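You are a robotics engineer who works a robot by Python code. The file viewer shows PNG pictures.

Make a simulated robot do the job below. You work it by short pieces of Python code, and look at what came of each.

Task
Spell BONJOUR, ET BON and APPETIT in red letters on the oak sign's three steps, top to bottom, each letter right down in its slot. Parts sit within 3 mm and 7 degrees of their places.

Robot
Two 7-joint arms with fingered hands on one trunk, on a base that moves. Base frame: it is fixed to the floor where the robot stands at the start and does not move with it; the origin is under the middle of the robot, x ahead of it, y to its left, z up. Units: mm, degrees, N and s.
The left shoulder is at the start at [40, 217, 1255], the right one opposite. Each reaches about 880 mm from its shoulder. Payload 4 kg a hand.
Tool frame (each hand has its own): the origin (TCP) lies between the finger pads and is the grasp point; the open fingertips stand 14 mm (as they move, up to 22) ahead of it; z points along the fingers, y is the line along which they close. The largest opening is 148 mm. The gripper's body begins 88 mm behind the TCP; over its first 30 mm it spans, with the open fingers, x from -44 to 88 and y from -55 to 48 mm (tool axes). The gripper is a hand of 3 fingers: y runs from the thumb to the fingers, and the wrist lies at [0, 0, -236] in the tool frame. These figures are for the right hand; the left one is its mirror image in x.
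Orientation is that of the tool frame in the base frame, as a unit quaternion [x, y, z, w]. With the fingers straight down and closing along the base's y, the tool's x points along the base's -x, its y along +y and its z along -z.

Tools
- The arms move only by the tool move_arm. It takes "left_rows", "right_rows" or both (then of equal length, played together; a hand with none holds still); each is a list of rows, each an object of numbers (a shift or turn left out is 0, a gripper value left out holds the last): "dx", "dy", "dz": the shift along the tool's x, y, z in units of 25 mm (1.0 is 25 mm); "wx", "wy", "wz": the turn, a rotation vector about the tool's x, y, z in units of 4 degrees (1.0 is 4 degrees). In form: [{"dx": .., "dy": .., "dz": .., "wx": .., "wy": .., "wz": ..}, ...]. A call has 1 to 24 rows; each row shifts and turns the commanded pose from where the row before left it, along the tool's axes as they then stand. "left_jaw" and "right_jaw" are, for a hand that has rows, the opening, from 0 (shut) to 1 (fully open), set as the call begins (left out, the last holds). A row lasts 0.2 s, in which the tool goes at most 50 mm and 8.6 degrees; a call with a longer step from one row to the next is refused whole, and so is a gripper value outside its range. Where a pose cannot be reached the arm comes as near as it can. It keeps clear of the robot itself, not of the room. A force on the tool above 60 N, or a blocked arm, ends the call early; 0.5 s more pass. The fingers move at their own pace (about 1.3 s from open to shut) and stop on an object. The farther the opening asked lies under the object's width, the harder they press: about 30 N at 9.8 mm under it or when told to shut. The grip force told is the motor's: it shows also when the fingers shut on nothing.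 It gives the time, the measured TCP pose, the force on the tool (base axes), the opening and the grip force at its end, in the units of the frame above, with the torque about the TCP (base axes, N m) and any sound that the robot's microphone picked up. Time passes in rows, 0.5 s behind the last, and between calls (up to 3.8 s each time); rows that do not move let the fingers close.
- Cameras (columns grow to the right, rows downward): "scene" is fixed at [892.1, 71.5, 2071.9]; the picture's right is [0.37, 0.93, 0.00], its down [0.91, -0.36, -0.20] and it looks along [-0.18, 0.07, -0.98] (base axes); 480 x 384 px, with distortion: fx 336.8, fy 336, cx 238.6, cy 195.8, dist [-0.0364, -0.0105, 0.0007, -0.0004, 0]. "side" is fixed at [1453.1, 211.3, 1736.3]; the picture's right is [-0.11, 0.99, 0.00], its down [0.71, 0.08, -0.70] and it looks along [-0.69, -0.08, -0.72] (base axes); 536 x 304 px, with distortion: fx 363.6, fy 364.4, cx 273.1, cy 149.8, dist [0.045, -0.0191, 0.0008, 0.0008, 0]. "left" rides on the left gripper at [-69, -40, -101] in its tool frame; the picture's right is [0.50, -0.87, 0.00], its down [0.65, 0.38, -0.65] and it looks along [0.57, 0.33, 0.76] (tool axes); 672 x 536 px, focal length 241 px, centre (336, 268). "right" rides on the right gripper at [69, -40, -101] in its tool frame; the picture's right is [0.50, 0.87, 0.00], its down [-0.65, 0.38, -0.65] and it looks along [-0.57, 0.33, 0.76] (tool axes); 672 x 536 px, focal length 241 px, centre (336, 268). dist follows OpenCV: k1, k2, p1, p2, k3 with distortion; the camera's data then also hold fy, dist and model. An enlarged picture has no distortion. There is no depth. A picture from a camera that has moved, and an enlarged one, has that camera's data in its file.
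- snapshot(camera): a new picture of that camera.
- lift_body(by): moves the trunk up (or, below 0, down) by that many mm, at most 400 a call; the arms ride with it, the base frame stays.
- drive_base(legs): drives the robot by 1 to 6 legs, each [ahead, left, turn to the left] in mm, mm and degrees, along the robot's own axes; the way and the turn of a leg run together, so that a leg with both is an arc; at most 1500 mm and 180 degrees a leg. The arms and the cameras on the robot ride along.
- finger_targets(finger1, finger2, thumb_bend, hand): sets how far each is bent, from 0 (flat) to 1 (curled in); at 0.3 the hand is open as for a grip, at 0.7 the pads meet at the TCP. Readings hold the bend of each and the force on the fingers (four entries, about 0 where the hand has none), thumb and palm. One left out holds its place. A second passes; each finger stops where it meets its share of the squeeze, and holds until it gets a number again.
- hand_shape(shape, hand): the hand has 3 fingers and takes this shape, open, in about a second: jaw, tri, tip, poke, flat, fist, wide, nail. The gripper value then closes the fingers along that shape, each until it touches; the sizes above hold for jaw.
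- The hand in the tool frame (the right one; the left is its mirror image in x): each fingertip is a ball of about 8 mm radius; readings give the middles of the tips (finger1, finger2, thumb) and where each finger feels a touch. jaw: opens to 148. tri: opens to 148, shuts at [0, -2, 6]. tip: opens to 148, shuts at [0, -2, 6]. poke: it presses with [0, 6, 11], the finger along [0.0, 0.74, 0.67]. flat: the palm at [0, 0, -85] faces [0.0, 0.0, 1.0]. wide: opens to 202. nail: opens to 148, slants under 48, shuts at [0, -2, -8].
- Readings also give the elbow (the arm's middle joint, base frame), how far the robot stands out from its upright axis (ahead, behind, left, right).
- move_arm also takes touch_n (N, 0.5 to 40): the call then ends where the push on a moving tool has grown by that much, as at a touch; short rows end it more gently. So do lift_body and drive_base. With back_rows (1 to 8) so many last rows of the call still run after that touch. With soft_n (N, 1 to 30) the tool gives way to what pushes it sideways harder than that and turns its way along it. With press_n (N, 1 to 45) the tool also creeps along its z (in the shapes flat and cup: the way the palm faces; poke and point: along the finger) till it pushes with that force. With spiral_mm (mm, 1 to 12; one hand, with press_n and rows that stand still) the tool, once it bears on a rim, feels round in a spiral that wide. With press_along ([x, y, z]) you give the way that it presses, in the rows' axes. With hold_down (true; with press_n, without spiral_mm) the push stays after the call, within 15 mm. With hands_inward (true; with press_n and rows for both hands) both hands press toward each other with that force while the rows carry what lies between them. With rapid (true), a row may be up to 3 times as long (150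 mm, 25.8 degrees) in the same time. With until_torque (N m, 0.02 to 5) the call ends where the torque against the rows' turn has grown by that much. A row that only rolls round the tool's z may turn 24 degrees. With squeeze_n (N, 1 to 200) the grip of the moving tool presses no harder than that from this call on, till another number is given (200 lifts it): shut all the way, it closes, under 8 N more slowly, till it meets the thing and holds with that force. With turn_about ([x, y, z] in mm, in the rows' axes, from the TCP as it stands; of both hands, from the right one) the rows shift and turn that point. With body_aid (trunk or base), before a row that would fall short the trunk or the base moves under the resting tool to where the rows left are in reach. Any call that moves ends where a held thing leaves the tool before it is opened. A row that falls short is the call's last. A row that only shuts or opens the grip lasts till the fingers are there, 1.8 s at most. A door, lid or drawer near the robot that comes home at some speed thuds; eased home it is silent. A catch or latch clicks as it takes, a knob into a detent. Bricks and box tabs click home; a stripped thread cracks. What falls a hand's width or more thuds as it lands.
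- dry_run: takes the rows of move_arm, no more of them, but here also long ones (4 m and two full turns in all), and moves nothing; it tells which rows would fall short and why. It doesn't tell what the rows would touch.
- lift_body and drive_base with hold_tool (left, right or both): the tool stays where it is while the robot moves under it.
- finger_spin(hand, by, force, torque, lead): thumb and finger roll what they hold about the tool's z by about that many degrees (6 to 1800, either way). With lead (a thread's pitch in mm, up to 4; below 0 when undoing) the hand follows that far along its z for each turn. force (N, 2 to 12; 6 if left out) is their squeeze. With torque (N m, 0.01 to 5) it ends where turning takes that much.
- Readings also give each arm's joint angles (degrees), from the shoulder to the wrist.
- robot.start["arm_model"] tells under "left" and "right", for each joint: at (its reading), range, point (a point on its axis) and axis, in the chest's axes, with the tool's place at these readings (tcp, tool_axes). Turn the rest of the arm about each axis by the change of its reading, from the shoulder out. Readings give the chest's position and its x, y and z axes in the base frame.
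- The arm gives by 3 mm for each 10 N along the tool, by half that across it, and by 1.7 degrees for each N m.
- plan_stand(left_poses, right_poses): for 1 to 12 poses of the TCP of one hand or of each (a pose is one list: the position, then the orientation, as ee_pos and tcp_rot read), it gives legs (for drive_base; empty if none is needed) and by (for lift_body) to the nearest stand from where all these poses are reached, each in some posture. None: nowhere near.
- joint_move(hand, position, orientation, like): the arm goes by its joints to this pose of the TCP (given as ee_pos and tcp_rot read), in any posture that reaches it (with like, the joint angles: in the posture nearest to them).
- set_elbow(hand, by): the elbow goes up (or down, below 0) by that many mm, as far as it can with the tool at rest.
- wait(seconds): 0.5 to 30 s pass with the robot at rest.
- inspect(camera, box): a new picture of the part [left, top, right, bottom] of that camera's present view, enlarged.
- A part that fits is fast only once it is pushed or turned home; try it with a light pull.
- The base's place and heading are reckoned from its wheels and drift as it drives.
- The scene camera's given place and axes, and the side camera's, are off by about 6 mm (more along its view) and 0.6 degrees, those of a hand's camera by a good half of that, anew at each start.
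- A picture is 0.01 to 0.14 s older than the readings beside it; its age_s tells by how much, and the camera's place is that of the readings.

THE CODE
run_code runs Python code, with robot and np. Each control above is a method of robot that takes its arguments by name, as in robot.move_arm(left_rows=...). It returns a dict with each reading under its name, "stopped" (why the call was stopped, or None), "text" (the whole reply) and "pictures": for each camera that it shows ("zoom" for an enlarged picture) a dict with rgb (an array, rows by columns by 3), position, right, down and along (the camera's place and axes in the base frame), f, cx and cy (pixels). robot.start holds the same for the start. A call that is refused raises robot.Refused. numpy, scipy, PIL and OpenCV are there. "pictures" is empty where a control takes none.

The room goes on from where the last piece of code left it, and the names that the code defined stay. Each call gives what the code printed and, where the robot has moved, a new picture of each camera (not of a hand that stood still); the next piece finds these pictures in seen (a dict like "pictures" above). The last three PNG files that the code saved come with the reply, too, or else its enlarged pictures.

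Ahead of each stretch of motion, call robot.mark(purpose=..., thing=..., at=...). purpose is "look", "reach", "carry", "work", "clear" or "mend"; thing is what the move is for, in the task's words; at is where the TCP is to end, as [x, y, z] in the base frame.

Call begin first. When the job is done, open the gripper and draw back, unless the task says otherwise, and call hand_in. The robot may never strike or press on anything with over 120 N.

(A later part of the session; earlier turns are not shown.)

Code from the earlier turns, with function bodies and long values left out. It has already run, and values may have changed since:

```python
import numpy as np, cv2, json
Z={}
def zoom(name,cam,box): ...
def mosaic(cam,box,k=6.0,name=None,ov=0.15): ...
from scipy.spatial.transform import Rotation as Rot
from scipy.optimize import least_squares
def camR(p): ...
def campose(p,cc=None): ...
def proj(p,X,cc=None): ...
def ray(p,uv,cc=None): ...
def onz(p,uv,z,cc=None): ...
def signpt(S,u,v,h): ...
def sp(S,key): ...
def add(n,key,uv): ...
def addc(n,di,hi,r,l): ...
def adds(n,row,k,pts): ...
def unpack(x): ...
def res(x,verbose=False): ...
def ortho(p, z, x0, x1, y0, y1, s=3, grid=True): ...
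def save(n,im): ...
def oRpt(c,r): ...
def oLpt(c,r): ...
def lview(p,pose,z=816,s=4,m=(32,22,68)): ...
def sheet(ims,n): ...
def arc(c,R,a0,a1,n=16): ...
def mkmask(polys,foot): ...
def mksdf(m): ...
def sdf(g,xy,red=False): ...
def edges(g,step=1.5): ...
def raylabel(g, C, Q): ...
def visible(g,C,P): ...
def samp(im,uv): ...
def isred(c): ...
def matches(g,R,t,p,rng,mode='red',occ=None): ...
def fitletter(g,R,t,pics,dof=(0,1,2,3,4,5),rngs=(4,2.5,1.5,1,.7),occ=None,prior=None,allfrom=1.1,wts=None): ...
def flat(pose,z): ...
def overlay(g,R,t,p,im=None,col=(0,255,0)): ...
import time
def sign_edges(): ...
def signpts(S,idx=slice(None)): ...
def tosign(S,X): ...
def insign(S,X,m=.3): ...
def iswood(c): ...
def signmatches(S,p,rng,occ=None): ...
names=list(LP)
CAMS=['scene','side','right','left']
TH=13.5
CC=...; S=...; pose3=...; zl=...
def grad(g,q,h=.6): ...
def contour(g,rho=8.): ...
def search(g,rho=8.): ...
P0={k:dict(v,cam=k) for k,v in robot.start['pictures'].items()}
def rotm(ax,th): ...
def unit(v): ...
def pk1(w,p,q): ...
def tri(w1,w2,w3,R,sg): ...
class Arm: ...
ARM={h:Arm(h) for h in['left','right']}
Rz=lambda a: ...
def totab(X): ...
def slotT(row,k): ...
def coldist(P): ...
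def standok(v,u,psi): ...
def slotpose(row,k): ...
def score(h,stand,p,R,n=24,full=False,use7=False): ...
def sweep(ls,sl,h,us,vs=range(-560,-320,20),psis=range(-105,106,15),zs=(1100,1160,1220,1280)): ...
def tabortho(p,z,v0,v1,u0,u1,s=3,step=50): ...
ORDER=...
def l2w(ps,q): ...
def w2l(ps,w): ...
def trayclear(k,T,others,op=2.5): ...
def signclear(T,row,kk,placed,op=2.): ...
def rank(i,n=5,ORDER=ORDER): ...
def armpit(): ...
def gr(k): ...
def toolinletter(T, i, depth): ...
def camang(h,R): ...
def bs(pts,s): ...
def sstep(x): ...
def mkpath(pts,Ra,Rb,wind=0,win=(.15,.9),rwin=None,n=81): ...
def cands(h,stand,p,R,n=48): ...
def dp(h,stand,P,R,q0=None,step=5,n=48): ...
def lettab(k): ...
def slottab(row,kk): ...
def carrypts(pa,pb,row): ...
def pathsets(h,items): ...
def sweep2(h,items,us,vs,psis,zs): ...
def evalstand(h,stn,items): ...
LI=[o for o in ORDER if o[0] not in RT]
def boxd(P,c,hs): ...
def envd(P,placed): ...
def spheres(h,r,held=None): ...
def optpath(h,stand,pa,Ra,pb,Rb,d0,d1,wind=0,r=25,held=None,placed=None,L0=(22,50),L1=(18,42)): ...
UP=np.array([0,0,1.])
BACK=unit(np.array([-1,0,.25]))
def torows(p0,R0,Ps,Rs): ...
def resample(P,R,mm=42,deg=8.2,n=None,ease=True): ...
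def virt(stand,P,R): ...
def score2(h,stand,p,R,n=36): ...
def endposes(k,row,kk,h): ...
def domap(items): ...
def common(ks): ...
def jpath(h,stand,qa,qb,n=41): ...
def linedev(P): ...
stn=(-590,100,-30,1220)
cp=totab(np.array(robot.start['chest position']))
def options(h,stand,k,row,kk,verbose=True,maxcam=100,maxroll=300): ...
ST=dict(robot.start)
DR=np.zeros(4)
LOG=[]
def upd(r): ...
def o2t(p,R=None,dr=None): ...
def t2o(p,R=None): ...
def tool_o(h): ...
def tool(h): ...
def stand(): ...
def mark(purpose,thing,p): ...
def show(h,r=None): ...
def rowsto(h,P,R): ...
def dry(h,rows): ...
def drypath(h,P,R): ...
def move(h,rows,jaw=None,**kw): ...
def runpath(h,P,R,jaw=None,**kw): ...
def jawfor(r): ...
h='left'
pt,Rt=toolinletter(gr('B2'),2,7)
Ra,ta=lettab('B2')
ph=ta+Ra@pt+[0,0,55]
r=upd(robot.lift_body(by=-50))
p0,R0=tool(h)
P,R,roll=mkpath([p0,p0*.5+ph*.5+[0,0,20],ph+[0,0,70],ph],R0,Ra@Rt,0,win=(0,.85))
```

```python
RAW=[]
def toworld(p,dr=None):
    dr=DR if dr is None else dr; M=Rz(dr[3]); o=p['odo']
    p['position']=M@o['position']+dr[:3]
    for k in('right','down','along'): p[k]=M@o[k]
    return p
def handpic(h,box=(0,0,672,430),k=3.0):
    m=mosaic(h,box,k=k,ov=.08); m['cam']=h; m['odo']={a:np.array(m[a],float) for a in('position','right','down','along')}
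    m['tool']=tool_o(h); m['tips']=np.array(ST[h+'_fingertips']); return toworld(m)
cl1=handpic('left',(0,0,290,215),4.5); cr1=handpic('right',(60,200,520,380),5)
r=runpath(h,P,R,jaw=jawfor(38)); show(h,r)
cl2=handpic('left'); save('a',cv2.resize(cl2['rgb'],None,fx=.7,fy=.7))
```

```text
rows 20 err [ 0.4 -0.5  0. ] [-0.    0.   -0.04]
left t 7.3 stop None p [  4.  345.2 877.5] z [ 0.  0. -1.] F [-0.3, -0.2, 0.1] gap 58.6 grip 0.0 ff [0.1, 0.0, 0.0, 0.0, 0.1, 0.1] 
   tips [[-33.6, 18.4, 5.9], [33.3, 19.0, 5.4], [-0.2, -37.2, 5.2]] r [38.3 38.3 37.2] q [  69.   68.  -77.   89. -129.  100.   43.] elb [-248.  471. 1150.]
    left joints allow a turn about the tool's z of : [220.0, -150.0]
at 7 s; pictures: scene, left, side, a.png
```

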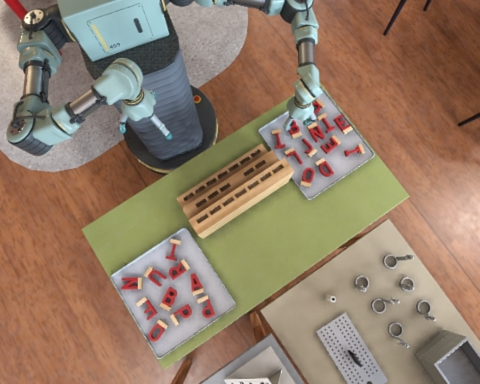

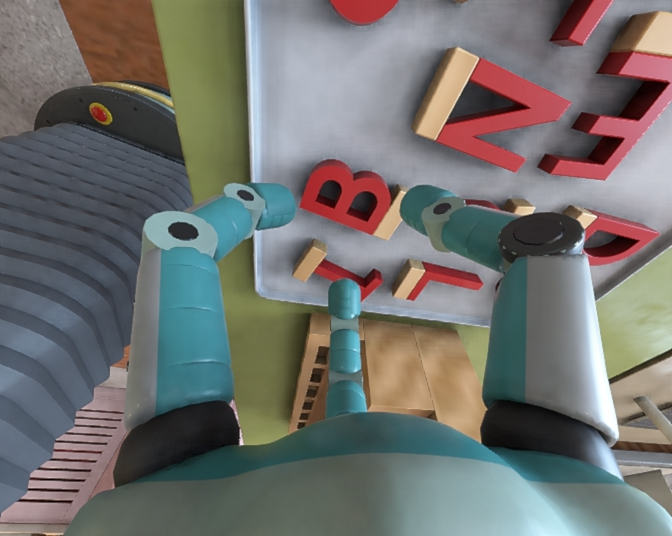

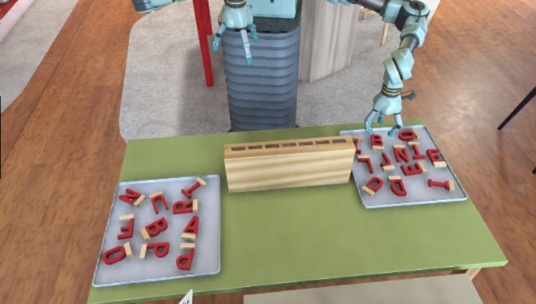

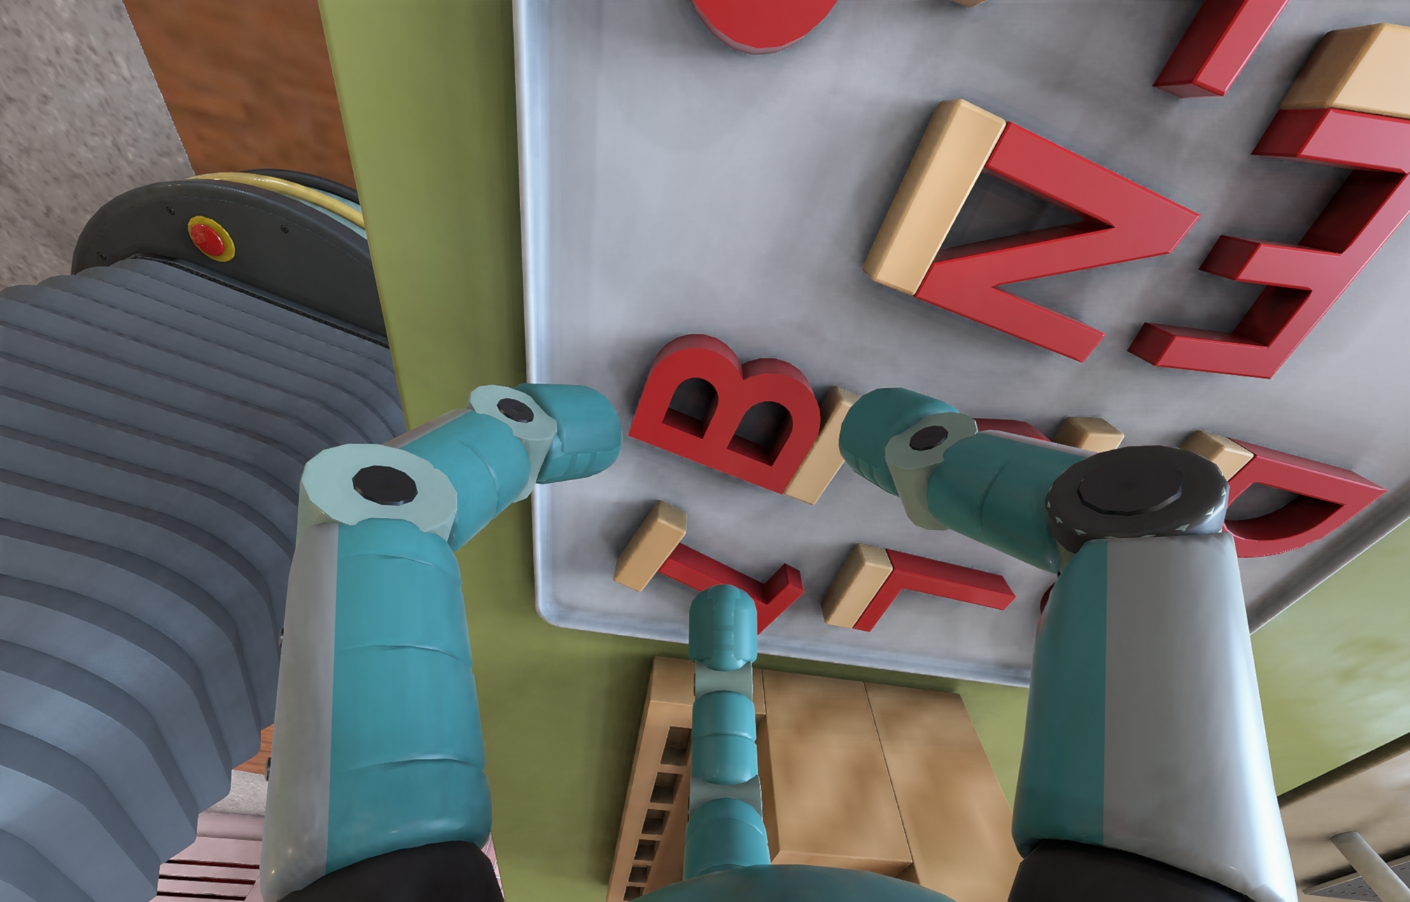

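```python
def intool(p,uv,e,off):
    c,d=ray(p,uv); tp,tR=p['tool']; c=(c-tp)@tR; d=d@tR; n=np.array([-e[1],e[0],0]); n=n*np.sign(n@c)
    X=c+d*((off-c@n)/(d@n))[:,None]; return np.c_[X@e,X[:,2]].round(1)
e1=unit(np.array([-.866,.5,0])); et=np.array([0,-1,0.])
print(intool(cl2,np.array([(515,410),(385,485)])/.7,e1,10),intool(cl2,np.array([(928,438),(1130,483)])/.7,et,10))
print('tip outline',intool(cl2,np.array([(620,440),(600,392),(530,385),(600,472),(545,482)])/.7,e1,0))
p=dict(P0['left']); p['tool']=(np.array(robot.start['left_ee_pos']),Rot.from_quat(robot.start['left_tcp_rot']).as_matrix())
print(intool(p,[(163,164),(145,228)],e1,10),intool(p,[(542,166),(567,229)],et,10))
a=mosaic('side',[355,75,420,140],name='a'); b=mosaic('left',[225,165,470,345],k=6); save('b',b['rgb'])
```

```text
[[ 50.   -6.9]
 [ 58.  -39.7]] [[ 48.6 -15.1]
 [ 64.7 -42.7]]
tip outline [[ 28.   19.6]
 [ 36.9  38.9]
 [ 52.5  23.8]
 [ 30.2   2. ]
 [ 40.  -10.2]]
[[ 78.9 -11.6]
 [ 66.9 -44.2]] [[ 82.4 -15.2]
 [ 71.  -45.8]]
at 7 s; pictures: a.png, b.png
```

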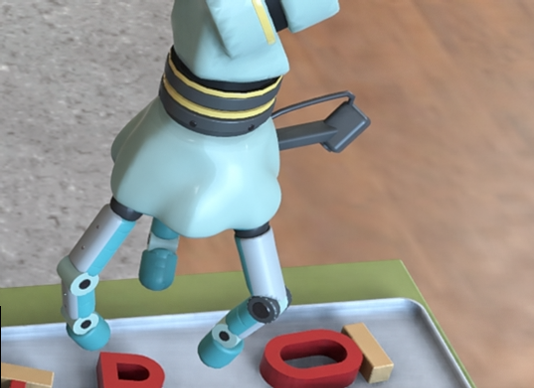

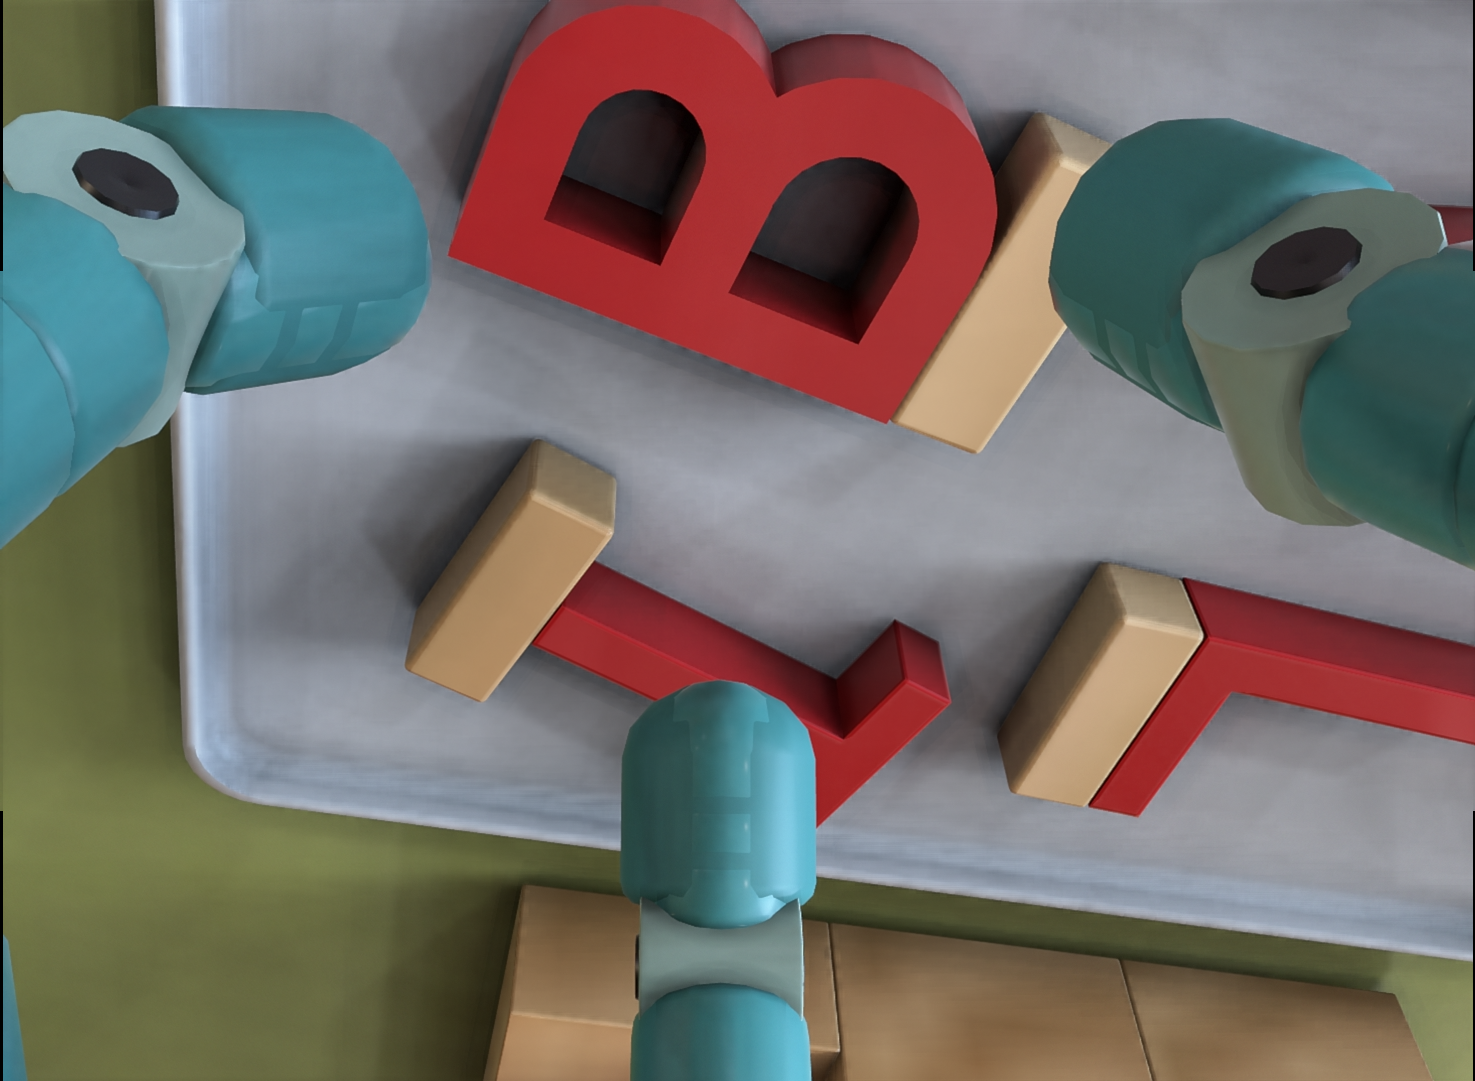

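```python
def fingercaps(tips):
    caps=[]
    for t in np.array(tips):
        r=np.linalg.norm(t[:2]); e=np.r_[t[:2]/r,0]; z=np.array([0,0,1.])
        dj=e*np.interp(r,[8,38,82],[23,49,80])+z*np.interp(r,[8,38,82],[-7,-11,-14]); kn=e*np.interp(r,[8,38,82],[48,61,69])+z*np.interp(r,[8,38,82],[-37,-41,-45]); ba=e*40+z*-88
        caps+=[(t,dj,12.5),(dj,kn,13),(kn,ba,15)]
    return caps+[(np.array([0,0,-125.]),np.array([0,0,-230.]),47)]
def segdist(C,P,a,b):
    d1=P-C; d2=b-a; r=C-a; A=(d1*d1).sum(1); e=d2@d2; f=d2@r; c=d1@r; bb=d1@d2
    s=np.clip((bb*f-c*e)/np.maximum(A*e-bb*bb,1e-9),0,1); t=np.clip((bb*s+f)/e,0,1); s=np.clip((bb*t-c)/A,0,1)
    return np.linalg.norm(C+d1*s[:,None]-a-d2*t[:,None],axis=1)
def occfun(p,own=None,others=(),sign=True):
    def occ(C,P):
        o=np.zeros(len(P),bool)
        if 'tool' in p:
            tp,tR=p['tool']; dr=p.get('dr',DR); M=Rz(dr[3]); tp=M@tp+dr[:3]; tR=M@tR
            Ct,Pt=(C-tp)@tR,(P-tp)@tR
            for a,b,r in fingercaps(p['tips']): o|=segdist(Ct,Pt,a,b)<r
        for k,(R,t) in others:
            if k!=own and len(P) and segdist(C,P[::7],t,t+R[:,1]*40).min()<45: o|=~visible2(k[0],(C-t)@R,(P-t)@R)
        if sign:
            d=unit(C-P); o|=insign(S,P[:,None]+np.arange(6,330,8)[None,:,None]*d[:,None],-1).any(1)
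        return o
    return occ
def visible2(g,C,P):
    d=C-P; t0=((np.array([0,25,-6])-P)*d).sum(1)/(d*d).sum(1); L=np.linalg.norm(d,axis=1); ts=np.clip(t0[:,None]+np.arange(-45,45,1.5)[None]/L[:,None],.01,1)
    X=P[:,None]+ts[...,None]*d[:,None]; return ~((sdf(g,X[...,:2])<.8)&(X[...,2]<.8)&(X[...,2]>-TH)).any(1)
INTRAY=list(names)
def inview(p,t,R,maxd=600):
    C,Rc=campose(p); X=t+np.array([[0,25,0],[0,60,0],[0,-10,0]])@R.T; uv=proj(p,X); h,w=p['rgb'].shape[:2]
    return ((X-C)@Rc[:,2]>30).all() and np.linalg.norm(X[0]-C)<maxd and ((uv[:,0]>0)&(uv[:,0]<w)&(uv[:,1]>0)&(uv[:,1]<h)).any()
def picmatches(p,rng,mode,tray=None,maxd=2500,usesign=True):
    tray=INTRAY if tray is None else tray; oth=[(k,flat(pose3[k],zl)) for k in tray]; LMs=[]
    for k,(R,t) in oth:
        if inview(p,t,R,maxd):
            m=matches(k[0],R,t,p,rng,mode,occfun(p,k,oth))
            if len(m[0])>15: LMs.append((k,m))
    return LMs,(signmatches(S,p,rng,occfun(p,None,oth,False)) if usesign else None)
for n,h_ in[('lL','left'),('rS','right'),('rL','right'),('r_R','right')]:
    Z[n]['tool']=(np.array(robot.start[h_+'_ee_pos']),Rot.from_quat(robot.start[h_+'_tcp_rot']).as_matrix()); Z[n]['tips']=np.array(robot.start[h_+'_fingertips']); Z[n]['dr']=np.zeros(4)
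for p in(cl1,cl2,cr1): p['dr']=np.zeros(4)
PICS=[Z[n] for n in['mS','mR','mL','dS','dR','dL','rS','rL','r_R','lL']]+[cl1,cr1,cl2]
def bundle(PICS,rngs):
    global S,CC,zl,pose3
    for rng in rngs:
        MM=[picmatches(p,rng,'red' if rng>1.1 else 'all',p.get('tray',names)) for p in PICS]
        hp=[i for i,p in enumerate(PICS) if 'tool' in p]
        def f(x):
            S_=np.r_[x[:4],S[4:]]; cc={k:x[4+6*i:10+6*i] for i,k in enumerate(CAMS)}; z=x[28]; ps=dict(zip(names,x[29:95].reshape(-1,3))); nz=dict(zip(hp,x[95:].reshape(-1,6))); r=[]; Ps,_=signpts(S_)
            for i,(p,(LMs,SMs)) in enumerate(zip(PICS,MM)):
                c2={p['cam']:cc[p['cam']]+nz.get(i,0)}
                for k,(P,uv,nn,sc) in LMs:
                    R,t=flat(ps[k],z); r.append(((proj(p,P[::2]@R.T+t,c2)-uv[::2])*nn[::2]).sum(1)/sc*.6)
                idx,uv,nn,sc=SMs
                if len(idx)>30: r.append(((proj(p,Ps[idx],c2)-uv)*nn).sum(1)/sc)
            for k,c in cc.items():
                s=1 if k in('scene','side') else .55; r.append(.5*np.r_[c[:3]/(np.array([4,4,7])*s),c[3:]/(.4*s)])
            for c in nz.values(): r.append(.5*np.r_[c[:3]/.4,c[3:]/.1])
            return np.concatenate(r)
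        x0=np.r_[S[:4],np.concatenate([CC[k] for k in CAMS]),zl,np.concatenate([pose3[k] for k in names]),np.zeros(6*len(hp))]
        nprior=24+6*len(hp)
        def loss(z):
            rho=np.stack([2*(np.sqrt(1+z)-1),1/np.sqrt(1+z),-.5*(1+z)**-1.5]); rho[0,-nprior:]=z[-nprior:]; rho[1,-nprior:]=1; rho[2,-nprior:]=0; return rho
        sol=least_squares(f,x0,loss=loss,f_scale=.25,max_nfev=10,x_scale='jac'); x=sol.x
        S=np.r_[x[:4],S[4:]]; CC={k:x[4+6*i:10+6*i] for i,k in enumerate(CAMS)}; zl=x[28]; pose3=dict(zip(names,x[29:95].reshape(-1,3)))
        print(rng,np.median(abs(sol.fun)).round(3),S[:4],round(zl,2),CC)
    print(x[95:].reshape(-1,6))
def overall(p,extra=(),sign=True,s=.6):
    im=p['rgb'].copy()
    for k in INTRAY:
        R,t=flat(pose3[k],zl)
        if inview(p,t,R,2500): overlay(k[0],R,t,p,im)
    for g,R,t in extra: overlay(g,R,t,p,im,(255,255,0))
    if sign:
        P,_=signpts(S); C,Rc=campose(p); P=P[(P-C)@Rc[:,2]>20]
        for u in proj(p,P): 
            if np.abs(u).max()<1e4: cv2.circle(im,(int(u[0]),int(u[1])),2,(0,255,255),-1)
    return cv2.resize(im,None,fx=s,fy=s,interpolation=cv2.INTER_AREA)
save('a',overall(cl2))
```

```text
at 7 s; pictures: a.png
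```

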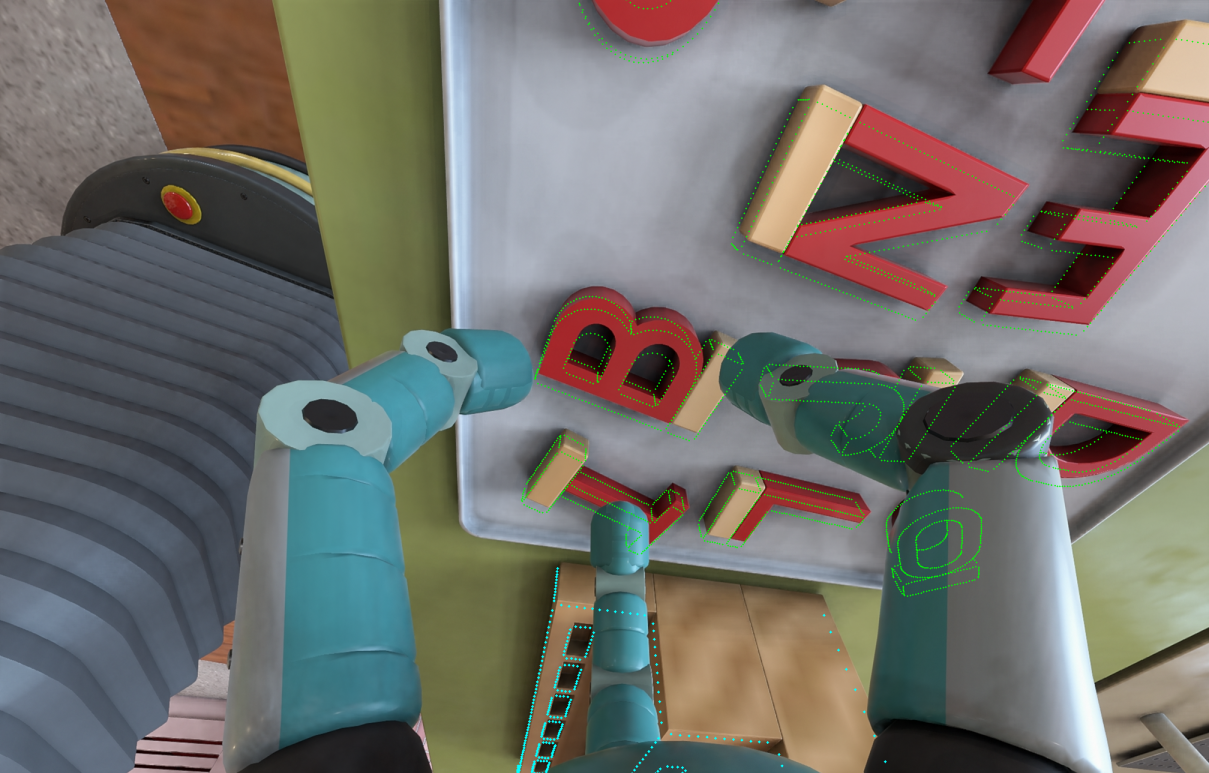

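```python
def campose(p,cc=None):
    c=cc[p['cam']] if cc is not None else CC[p['cam']]+p.get('nz',0); R=camR(p)
    return np.array(p['position'])+R@c[:3], R@Rot.from_rotvec(np.radians(c[3:])).as_matrix()
def locate(p,rngs=(6,4,2.5,1.5,.9),tray=None,usesign=True,maxd=600,verbose=True,letters=True):
    p.setdefault('nz',np.zeros(6)); Ps,_=signpts(S)
    for rng in rngs:
        LMs,SMs=picmatches(p,rng,'red' if rng>1.1 else 'all',tray,maxd,usesign)
        if not letters: LMs=[]
        def f(x):
            c2={p['cam']:CC[p['cam']]+x}; r=[]
            for k,(P,uv,nn,sc) in LMs:
                R,t=flat(pose3[k],zl); r.append(((proj(p,P@R.T+t,c2)-uv)*nn).sum(1)/sc)
            if SMs is not None and len(SMs[0])>20: idx,uv,nn,sc=SMs; r.append(((proj(p,Ps[idx],c2)-uv)*nn).sum(1)/sc)
            return np.concatenate(r+[x*[.05,.05,.05,.2,.2,.2]])
        s=least_squares(f,p['nz'],loss='cauchy',f_scale=max(.15,rng*.25)); p['nz']=s.x
    if verbose: print('locate',p['nz'].round(2),'med',np.median(abs(s.fun)).round(3),[(k,len(m[0])) for k,m in LMs],0 if SMs is None else len(SMs[0]))
for p in(cl1,cl2,cr1): locate(p)
def bundle(PICS,rngs):
    global S,CC,zl,pose3
    for rng in rngs:
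        MM=[picmatches(p,rng,'red' if rng>1.1 else 'all',p.get('tray',names)) for p in PICS]
        hp=[i for i,p in enumerate(PICS) if 'tool' in p]
        def f(x):
            S_=np.r_[x[:4],S[4:]]; cc={k:x[4+6*i:10+6*i] for i,k in enumerate(CAMS)}; z=x[28]; ps=dict(zip(names,x[29:95].reshape(-1,3))); nz=dict(zip(hp,x[95:].reshape(-1,6))); r=[]; Ps,_=signpts(S_)
            for i,(p,(LMs,SMs)) in enumerate(zip(PICS,MM)):
                c2={p['cam']:cc[p['cam']]+nz.get(i,0)}
                for k,(P,uv,nn,sc) in LMs:
                    R,t=flat(ps[k],z); r.append(((proj(p,P[::2]@R.T+t,c2)-uv[::2])*nn[::2]).sum(1)/sc*.6)
                idx,uv,nn,sc=SMs
                if len(idx)>30: r.append(((proj(p,Ps[idx],c2)-uv)*nn).sum(1)/sc)
            for k,c in cc.items():
                s=1 if k in('scene','side') else .55; r.append(.5*np.r_[c[:3]/(np.array([4,4,7])*s),c[3:]/(.4*s)])
            for c in nz.values(): r.append(.5*np.r_[c[:3]/.4,c[3:]/.1])
            return np.concatenate(r)
        x0=np.r_[S[:4],np.concatenate([CC[k] for k in CAMS]),zl,np.concatenate([pose3[k] for k in names]),np.concatenate([PICS[i].get('nz',np.zeros(6)) for i in hp])]
        nprior=24+6*len(hp)
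        def loss(z):
            rho=np.stack([2*(np.sqrt(1+z)-1),1/np.sqrt(1+z),-.5*(1+z)**-1.5]); rho[0,-nprior:]=z[-nprior:]; rho[1,-nprior:]=1; rho[2,-nprior:]=0; return rho
        sol=least_squares(f,x0,loss=loss,f_scale=.25,max_nfev=10,x_scale='jac'); x=sol.x
        S=np.r_[x[:4],S[4:]]; CC={k:x[4+6*i:10+6*i] for i,k in enumerate(CAMS)}; zl=x[28]; pose3=dict(zip(names,x[29:95].reshape(-1,3)))
        for i,v in zip(hp,x[95:].reshape(-1,6)): PICS[i]['nz']=v.copy()
        print(rng,np.median(abs(sol.fun)).round(3),S[:4],round(zl,2),CC)
    print(x[95:].reshape(-1,6))
t_=time.time(); bundle(PICS,(1.5,.9)); print(time.time()-t_); save('a',overall(cl2))
```

```text
numpy/_core/fromnumeric.py:3860: RuntimeWarning: Mean of empty slice.
  return _methods._mean(a, axis=axis, dtype=dtype,
numpy/_core/_methods.py:144: RuntimeWarning: invalid value encountered in scalar divide
  ret = ret.dtype.type(ret / rcount)
locate [-0.14  1.72 -0.03  0.05  0.11  0.15] med 0.199 [('E1', 374), ('J', 245), ('L', 117), ('E2', 366), ('T2', 170), ('N2', 364), ('B2', 318), ('T3', 258)] 22
locate [-2.27  3.29  1.56  0.04  0.04  0.08] med 0.122 [('D', 100), ('E1', 281), ('L', 226), ('N2', 356), ('B2', 304), ('T3', 191), ('O3', 37)] 159
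locate [-0.7   0.46 -2.   -0.06  0.09  0.05] med 0.104 [('T1', 119)] 747
1.5 0.096 [538.82 138.05  12.38 800.44] 814.75 {'scene': array([-1.02, -0.57,  8.13,  0.08,  0.19, -0.26]), 'side': array([-0.42,  0.37,  1.87, -0.09, -0.06,  0.2 ]), 'right': array([ 0.52, -0.12, -0.8 ,  0.13, -0.01,  0.29]), 'left': array([-4.36,  3.17,  5.3 ,  0.02, -0.13, -0.48])}
0.9 0.104 [539.   137.97  12.38 800.19] 814.53 {'scene': array([-1.43, -0.17,  8.07,  0.09,  0.21, -0.26]), 'side': array([-0.84,  0.68,  1.76, -0.09, -0.04,  0.2 ]), 'right': array([ 0.14, -0.18, -0.6 ,  0.13,  0.02,  0.29]), 'left': array([-4.26,  3.37,  5.11,  0.04, -0.13, -0.48])}
[[ 0.21 -0.01  0.72  0.03 -0.03 -0.  ]
 [ 0.1  -0.06  0.28  0.03 -0.03  0.01]
 [ 0.08 -0.1   0.23  0.02  0.01  0.  ]
 [-0.28 -0.    0.05  0.04 -0.02 -0.06]
 [ 0.18  0.12 -0.14 -0.07  0.04 -0.01]
 [-0.39  0.16 -1.24 -0.06  0.05  0.05]
 [-0.04 -0.01  0.14  0.03 -0.05 -0.03]]
63.043543100357056
at 7 s; pictures: a.png
```

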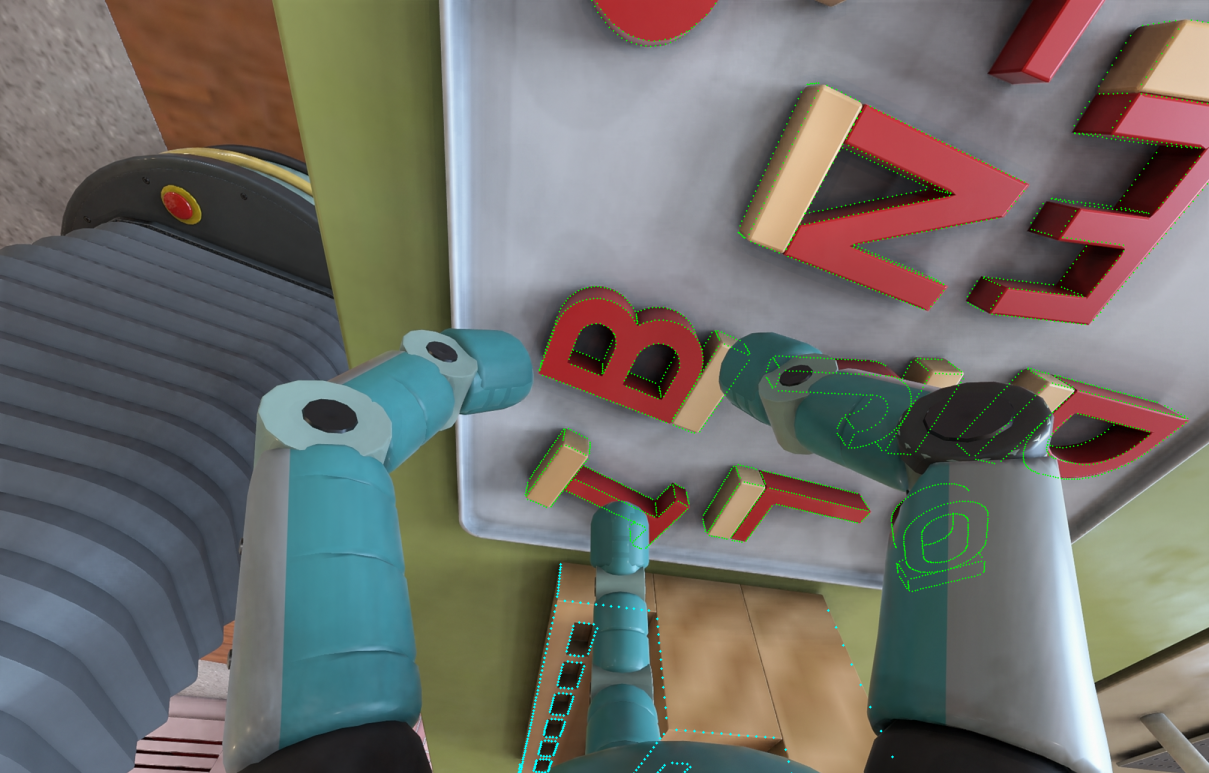

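```python
print(intool(cl2,np.array([(515,410),(385,485)])/.7,e1,10),intool(cl2,np.array([(928,438),(1130,483)])/.7,et,10))
def line(pa,Ra,pb,Rb,fr):
    fr=np.array(fr,float); w=Rot.from_matrix(Ra.T@Rb).as_rotvec(); return pa+(pb-pa)*fr[:,None],np.array([Ra@Rot.from_rotvec(w*f).as_matrix() for f in fr])
pt,Rt=toolinletter(gr('B2'),2,1); Ra,ta=lettab('B2'); pg=ta+Ra@pt; Rg=Ra@Rt
mark('reach','letter B',pg)
P=np.array([pg+[0,0,z] for z in(42,24,12,5)]); r=move(h,rowsto(h,P,[Rg]*4)); show(h,r); print(pg)
r=move(h,[dict(dz=.8/25)]*13+[dict(dz=-1.0/25)],touch_n=2,back_rows=1); show(h,r)
```

```text
[[ 50.1 -10.7]
 [ 57.8 -42.1]] [[ 46.  -16.3]
 [ 61.8 -43.5]]
left t 8.7 stop None p [  3.5 344.1 820.2] z [ 0.  0. -1.] F [-0.2, -1.0, -0.3] gap 58.6 grip 0.2 ff [0.0, 0.0, 0.0, 0.0, 0.0, 0.1] 
   tips [[-33.6, 18.4, 5.9], [33.3, 19.0, 5.4], [-0.2, -37.2, 5.2]] r [38.3 38.3 37.2] q [  62.   66.  -76.   86. -128.   92.   46.] elb [-246.  461. 1125.]
    left joints allow a turn about the tool's z of : [220.0, -150.0]
[  3.66 345.6  815.53]
left t 10.9 stop None p [  4.1 344.2 819.2] z [ 0.  0. -1.] F [0.3, -0.3, -0.3] gap 59.8 grip 0.1 ff [0.1, 0.1, 0.0, 0.1, 0.1, 0.1] 
   tips [[-33.6, 18.4, 5.9], [33.3, 19.0, 5.4], [-0.2, -37.2, 5.2]] r [38.3 38.3 37.2] q [  62.   66.  -76.   86. -128.   92.   46.] elb [-246.  462. 1125.]
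    left joints allow a turn about the tool's z of : [220.0, -150.0]
    a touch in row 5; it went on from row 14 :
at 11 s; pictures: scene, left, side
```

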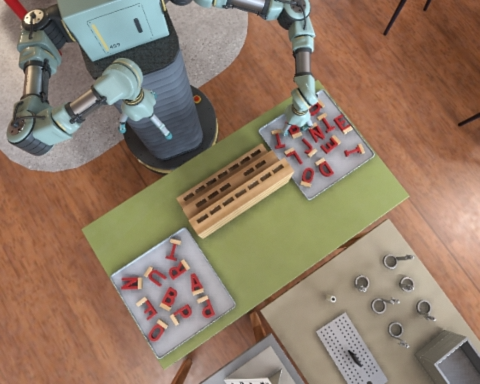

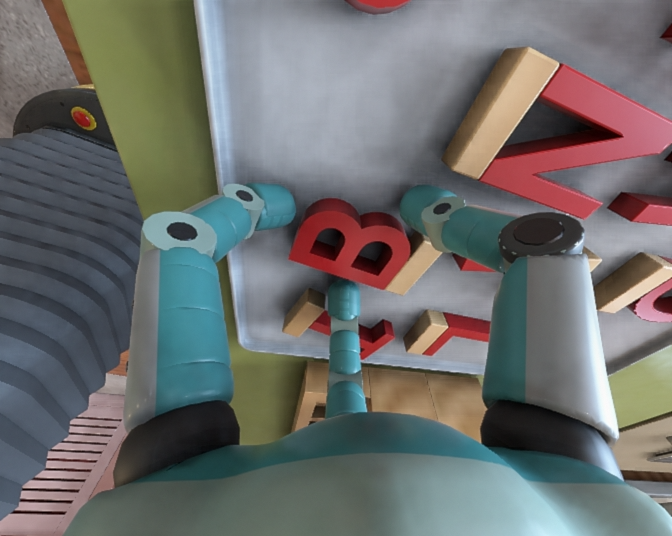

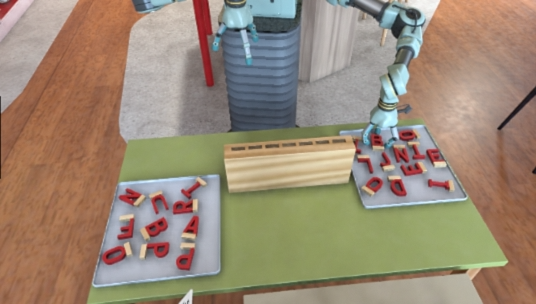

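```python
print(r['text'][-600:])
cl3=handpic('left'); cl3['dr']=np.zeros(4); locate(cl3,(2.5,1.5,.9))
def tipover(p,im=None,dz=0,col=(255,255,0)):
    im=p['rgb'].copy() if im is None else im; tp,tR=p['tool']; dr=p.get('dr',DR); M=Rz(dr[3]); tp=M@tp+dr[:3]; tR=M@tR; C,_=campose(p,CC)
    for t in p['tips']:
        X=tp+tR@(t+[0,0,dz]); d=unit(X-C); a=unit(np.cross(d,[.3,.2,1])); b=np.cross(d,a); an=np.linspace(0,6.28,60)[:,None]
        for u in proj(p,X+8*(np.cos(an)*a+np.sin(an)*b),CC): cv2.circle(im,(int(u[0]),int(u[1])),1,col,-1)
    return im
b=handpic('left',(225,165,470,345),6); save('b',tipover(b,tipover(b),dz=3.3,col=(255,0,255)))
a=mosaic('side',[350,105,420,155],name='a')
```

```text
_bend: [0.3, 0.3, 0.3]
right_finger forces: [0.0, 0.0, 0.1, 0.0, 0.0, 0.0]
right_fingertips: [[70.9, 41.1, 5.8], [-70.8, 41.3, 6.2], [-0.5, -82.6, 6.1]]
right_joint angles: [99.8, 17.1, -75.0, 113.2, -120.1, 128.4, 143.0]
right_elbow: [391.4, -294.6, 1271.2]
left joints allow a turn about the tool's z of: [220.0, -150.0]
a touch in row 5; it went on from row 14
trunk travel left (down, up): [-374.0, 132.0]
robot x, y, heading: [0.0, 2.3, 0.0]
stands out: [521.0, 276.0, 605.0, 356.0]
chest position: [5.5, 3.8, 1201.7]
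chest axes: [[1.0, 0.0, -0.0043], [0.0, 1.0, -0.0018], [0.0043, 0.0018, 1.0]]
locate [-1.29 -0.06  0.66 -0.23 -0.05 -0.04] med 0.127 [('D', 79), ('E1', 50), ('L', 169), ('N2', 300), ('B2', 304), ('T3', 150)] 40
at 11 s; pictures: b.png, a.png
```

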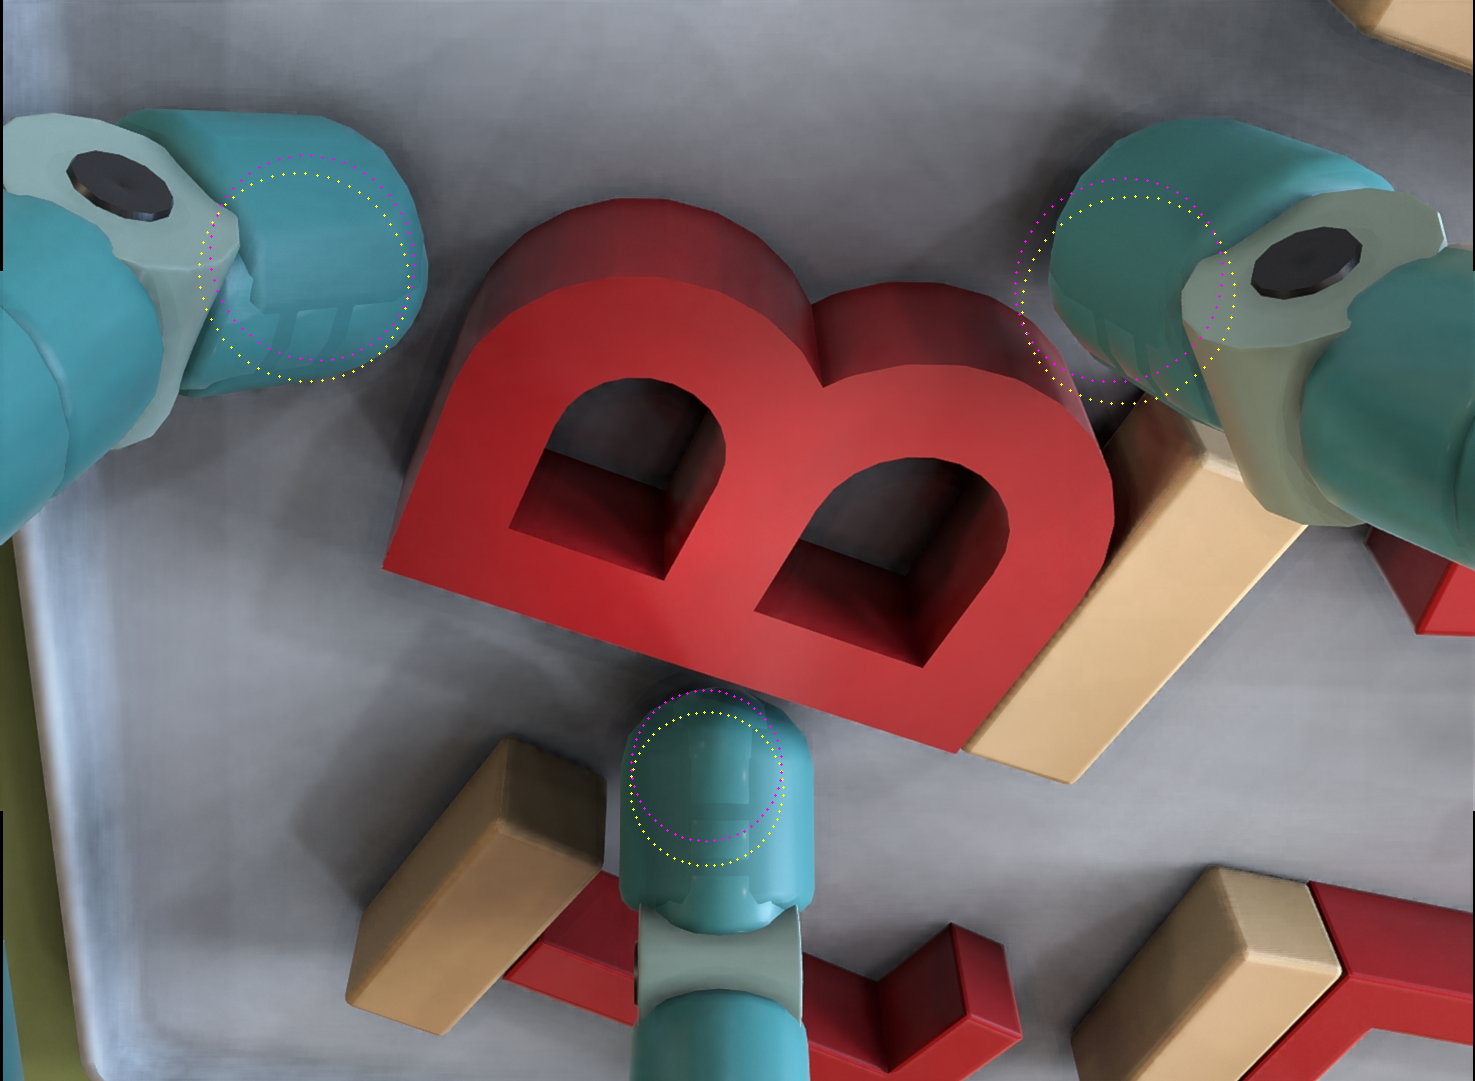

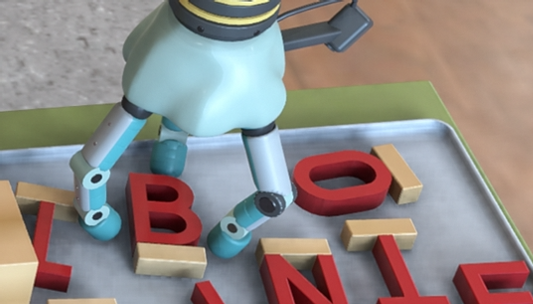

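```python
DR=np.array([0,0,-3.3,0]); CC['left']=CC['left']+np.r_[-3.3*np.array([0,-.65,.76]),0,0,0]
for p in(cl2,cl3,cl1,b): p['dr']=DR.copy(); toworld(p,DR)
mark('work','letter B',tool(h)[0])
r=move(h,[{}],jaw=0,squeeze_n=12); show(h,r)
def heldpose(k,p,R0,t0,rngs=(3,2,1.2,.8,.6),verbose=True):
    # letter pose in the tool frame from a hand picture (R0,t0: guess in the tool frame)
    tp,tR=p['tool']; dr=p.get('dr',DR); M=Rz(dr[3]); tp=M@tp+dr[:3]; tR=M@tR; q=dict(p); q['nz']=np.zeros(6)
    R,t,inf=fitletter(k[0],tR@R0,tp+tR@t0,[q],rngs=rngs,occ=occfun(q,None,(),False)); Rl,tl=tR.T@R,tR.T@(t-tp)
    T=(p['tips']-tl)@Rl
    if verbose: print('held',inf,'\n   tips in letter',T.round(1).tolist(),'sdf',sdf(k[0],T[:,:2]).round(1),'tilt',np.degrees(Rot.from_matrix(R0.T@Rl).as_rotvec()).round(1))
    im=q['rgb'].copy(); overlay(k[0],R,t,q,im); return Rl,tl,im
g1=handpic('left',(225,140,470,345),5)
pt,Rt=toolinletter(gr('B2'),2,1); Rl,tl,im=heldpose('B2',g1,Rt.T,-Rt.T@pt); save('b',tipover(g1,im))
```

```text
left t 12.1 stop None p [  4.1 344.6 816.1] z [ 0.  0. -1.] F [0.6, 0.2, 0.1] gap 41.3 grip 11.6 ff [4.8, 7.9, 0.0, 0.0, 9.2, 0.0] 
   tips [[-17.0, 10.2, 2.2], [20.1, 13.8, 3.7], [0.0, -26.2, 3.8]] r [19.8 24.4 26.2] q [  62.   66.  -76.   86. -128.   92.   46.] elb [-246.  462. 1122.]
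    left_mean force : [0.06, -0.01, 0.19]
    left_touch : [[-11.4, 7.2, 3.6], [16.6, 10.5, 4.5], [2.6, -21.9, 4.3]]
    right_mean force : [0.1, 0.2, 0.25]
    left joints allow a turn about the tool's z of : [220.0, -150.0]
held {'n': [88], 'med': 0.018719030717131283, 'x': array([ 29.16,  20.42,  50.72,  10.73, -51.65, -34.12])} 
   tips in letter [[-45.7, 5.5, -14.3], [-43.3, -28.0, 2.0], [-18.1, -16.7, -33.2]] sdf [25.7 27.2  2.7] tilt [ 10.7 -51.6 -34.1]
at 12 s; pictures: scene, left, side, b.png
```

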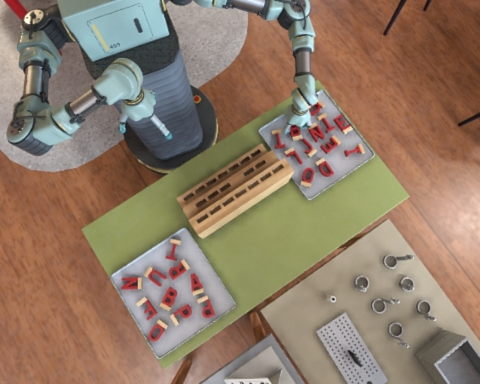

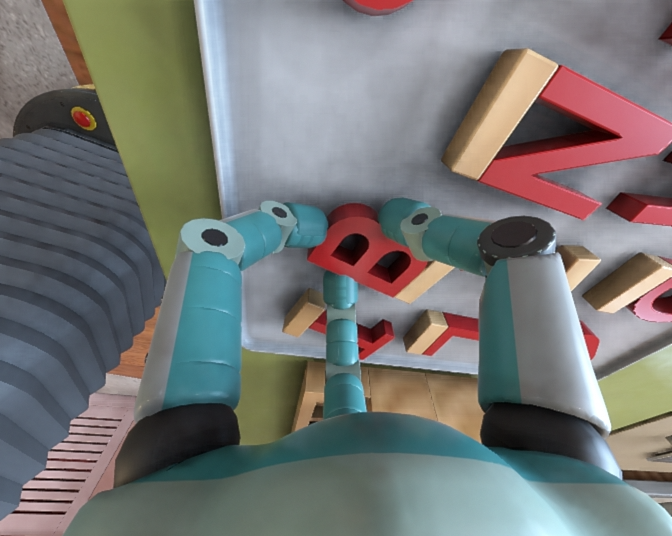

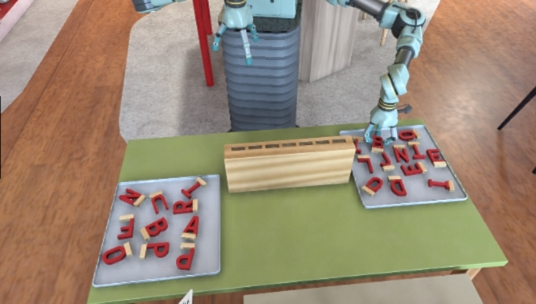

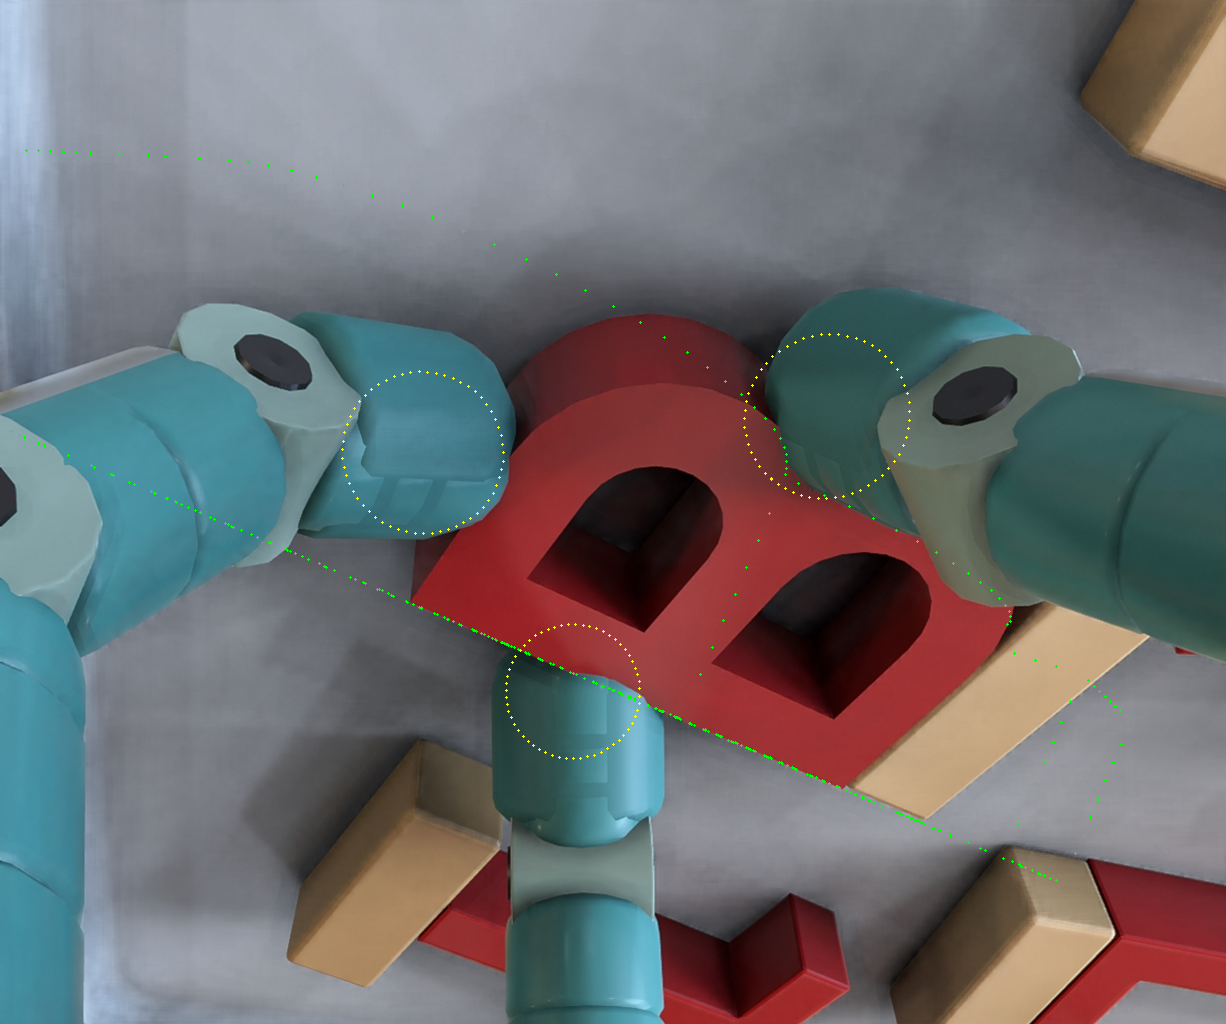

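```python
print(ST['chest position'],ST['trunk travel left (down, up)'])
def toolW(p):
    tp,tR=p['tool']; dr=p.get('dr',DR); M=Rz(dr[3]); return M@tp+dr[:3],M@tR
def coarse(k,p,R,t,dx=14,da=24,occ=None,st=2.):
    # in-plane search on the red mask
    g=k[0]; red=isred(p['rgb']); rgbf=p['rgb'].astype(np.float32); teal=(rgbf[...,2]>rgbf[...,0]*1.1)&(rgbf[...,1]>rgbf[...,0]*1.1)
    sm=np.where(red,1.,np.where(teal,0,-1.)).astype(np.float32)
    gx,gy=np.meshgrid(np.arange(-27,28,2.),np.arange(-7,68,2.)); q=np.c_[gx.ravel(),gy.ravel()]; s=sdf(g,q,True); qi=q[s<-.8]; qo=q[(s>1.2)&(s<7)]
    C=(campose(p)[0]-t)@R; qo=qo[raylabel(g,C,np.c_[qo,np.zeros(len(qo))])!=1]
    pts=np.vstack([qi,qo]); w=np.r_[np.ones(len(qi)),-np.ones(len(qo))]; best=(-1e9,); sh=np.array([(x,y) for x in np.arange(-dx,dx+.1,st) for y in np.arange(-dx,dx+.1,st)])
    for a in np.arange(-da,da+.1,3.):
        Q=(np.c_[pts-[0,35],np.zeros(len(pts))]@Rz(a).T+[0,35,0])[None]+np.c_[sh,np.zeros(len(sh))][:,None]
        uv=proj(p,Q.reshape(-1,3)@R.T+t).reshape(len(sh),-1,2); sc=samp(sm,uv)@w; j=sc.argmax()
        if sc[j]>best[0]: best=(sc[j],a,sh[j])
    _,a,s=best; return R@Rz(a),t+R@(np.r_[s,0]+[0,35,0]-Rz(a)@[0,35,0]),best
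def heldpose(k,p,R0,t0,rngs=(2.5,1.6,1.2,.8,.6),verbose=True,search=(14,24),prior=(.02,.02,.05,.03,.03,.02)):
    tp,tR=toolW(p); q=dict(p); q['nz']=np.zeros(6); R,t=tR@R0,tp+tR@t0
    if search: R,t,b=coarse(k,q,R,t,*search)
    R,t,inf=fitletter(k[0],R,t,[q],rngs=rngs,occ=occfun(q,None,(),False),prior=prior); Rl,tl=tR.T@R,tR.T@(t-tp)
    T=(p['tips']-tl)@Rl
    if verbose: print('held n',inf['n'],'med %.2f'%inf['med'],'tips in letter',T.round(1).tolist(),'sdf',sdf(k[0],T[:,:2]).round(1),'turn',np.degrees(Rot.from_matrix(R0.T@Rl).as_rotvec()).round(1))
    im=q['rgb'].copy(); overlay(k[0],R,t,q,im); return Rl,tl,im
Rl,tl,im=heldpose('B2',g1,Rt.T,-Rt.T@pt,search=(18,27)); save('b',tipover(g1,im))
print('touch in letter',((np.array(r['left_touch'])-tl)@Rl).round(1))
cl4=handpic('left'); tr=[k for k in INTRAY if k!='B2']; locate(cl4,(2.5,1.5,.9),tray=tr); print(toolW(g1)[0]+toolW(g1)[1]@tl,zl)
```

```text
[5.5, 3.8, 1201.7] [-374.0, 132.0]
held n [208] med 0.06 tips in letter [[-5.6, 65.9, -4.9], [-26.5, 35.0, -5.1], [18.2, 33.5, -5.0]] sdf [5.9 6.5 3.5] turn [ 2.5 -0.1 -8.4]
touch in letter [[ -5.7  59.5  -6. ]
 [-22.   36.5  -5.9]
 [ 13.2  33.3  -5.5]]
locate [-1.06 -0.4   0.71 -0.34 -0.1   0.05] med 0.112 [('D', 116), ('E1', 49), ('J', 17), ('L', 144), ('N2', 319), ('T3', 149)] 25
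[515.58 473.52 815.89] 814.5261766919193
at 12 s; pictures: b.png
```

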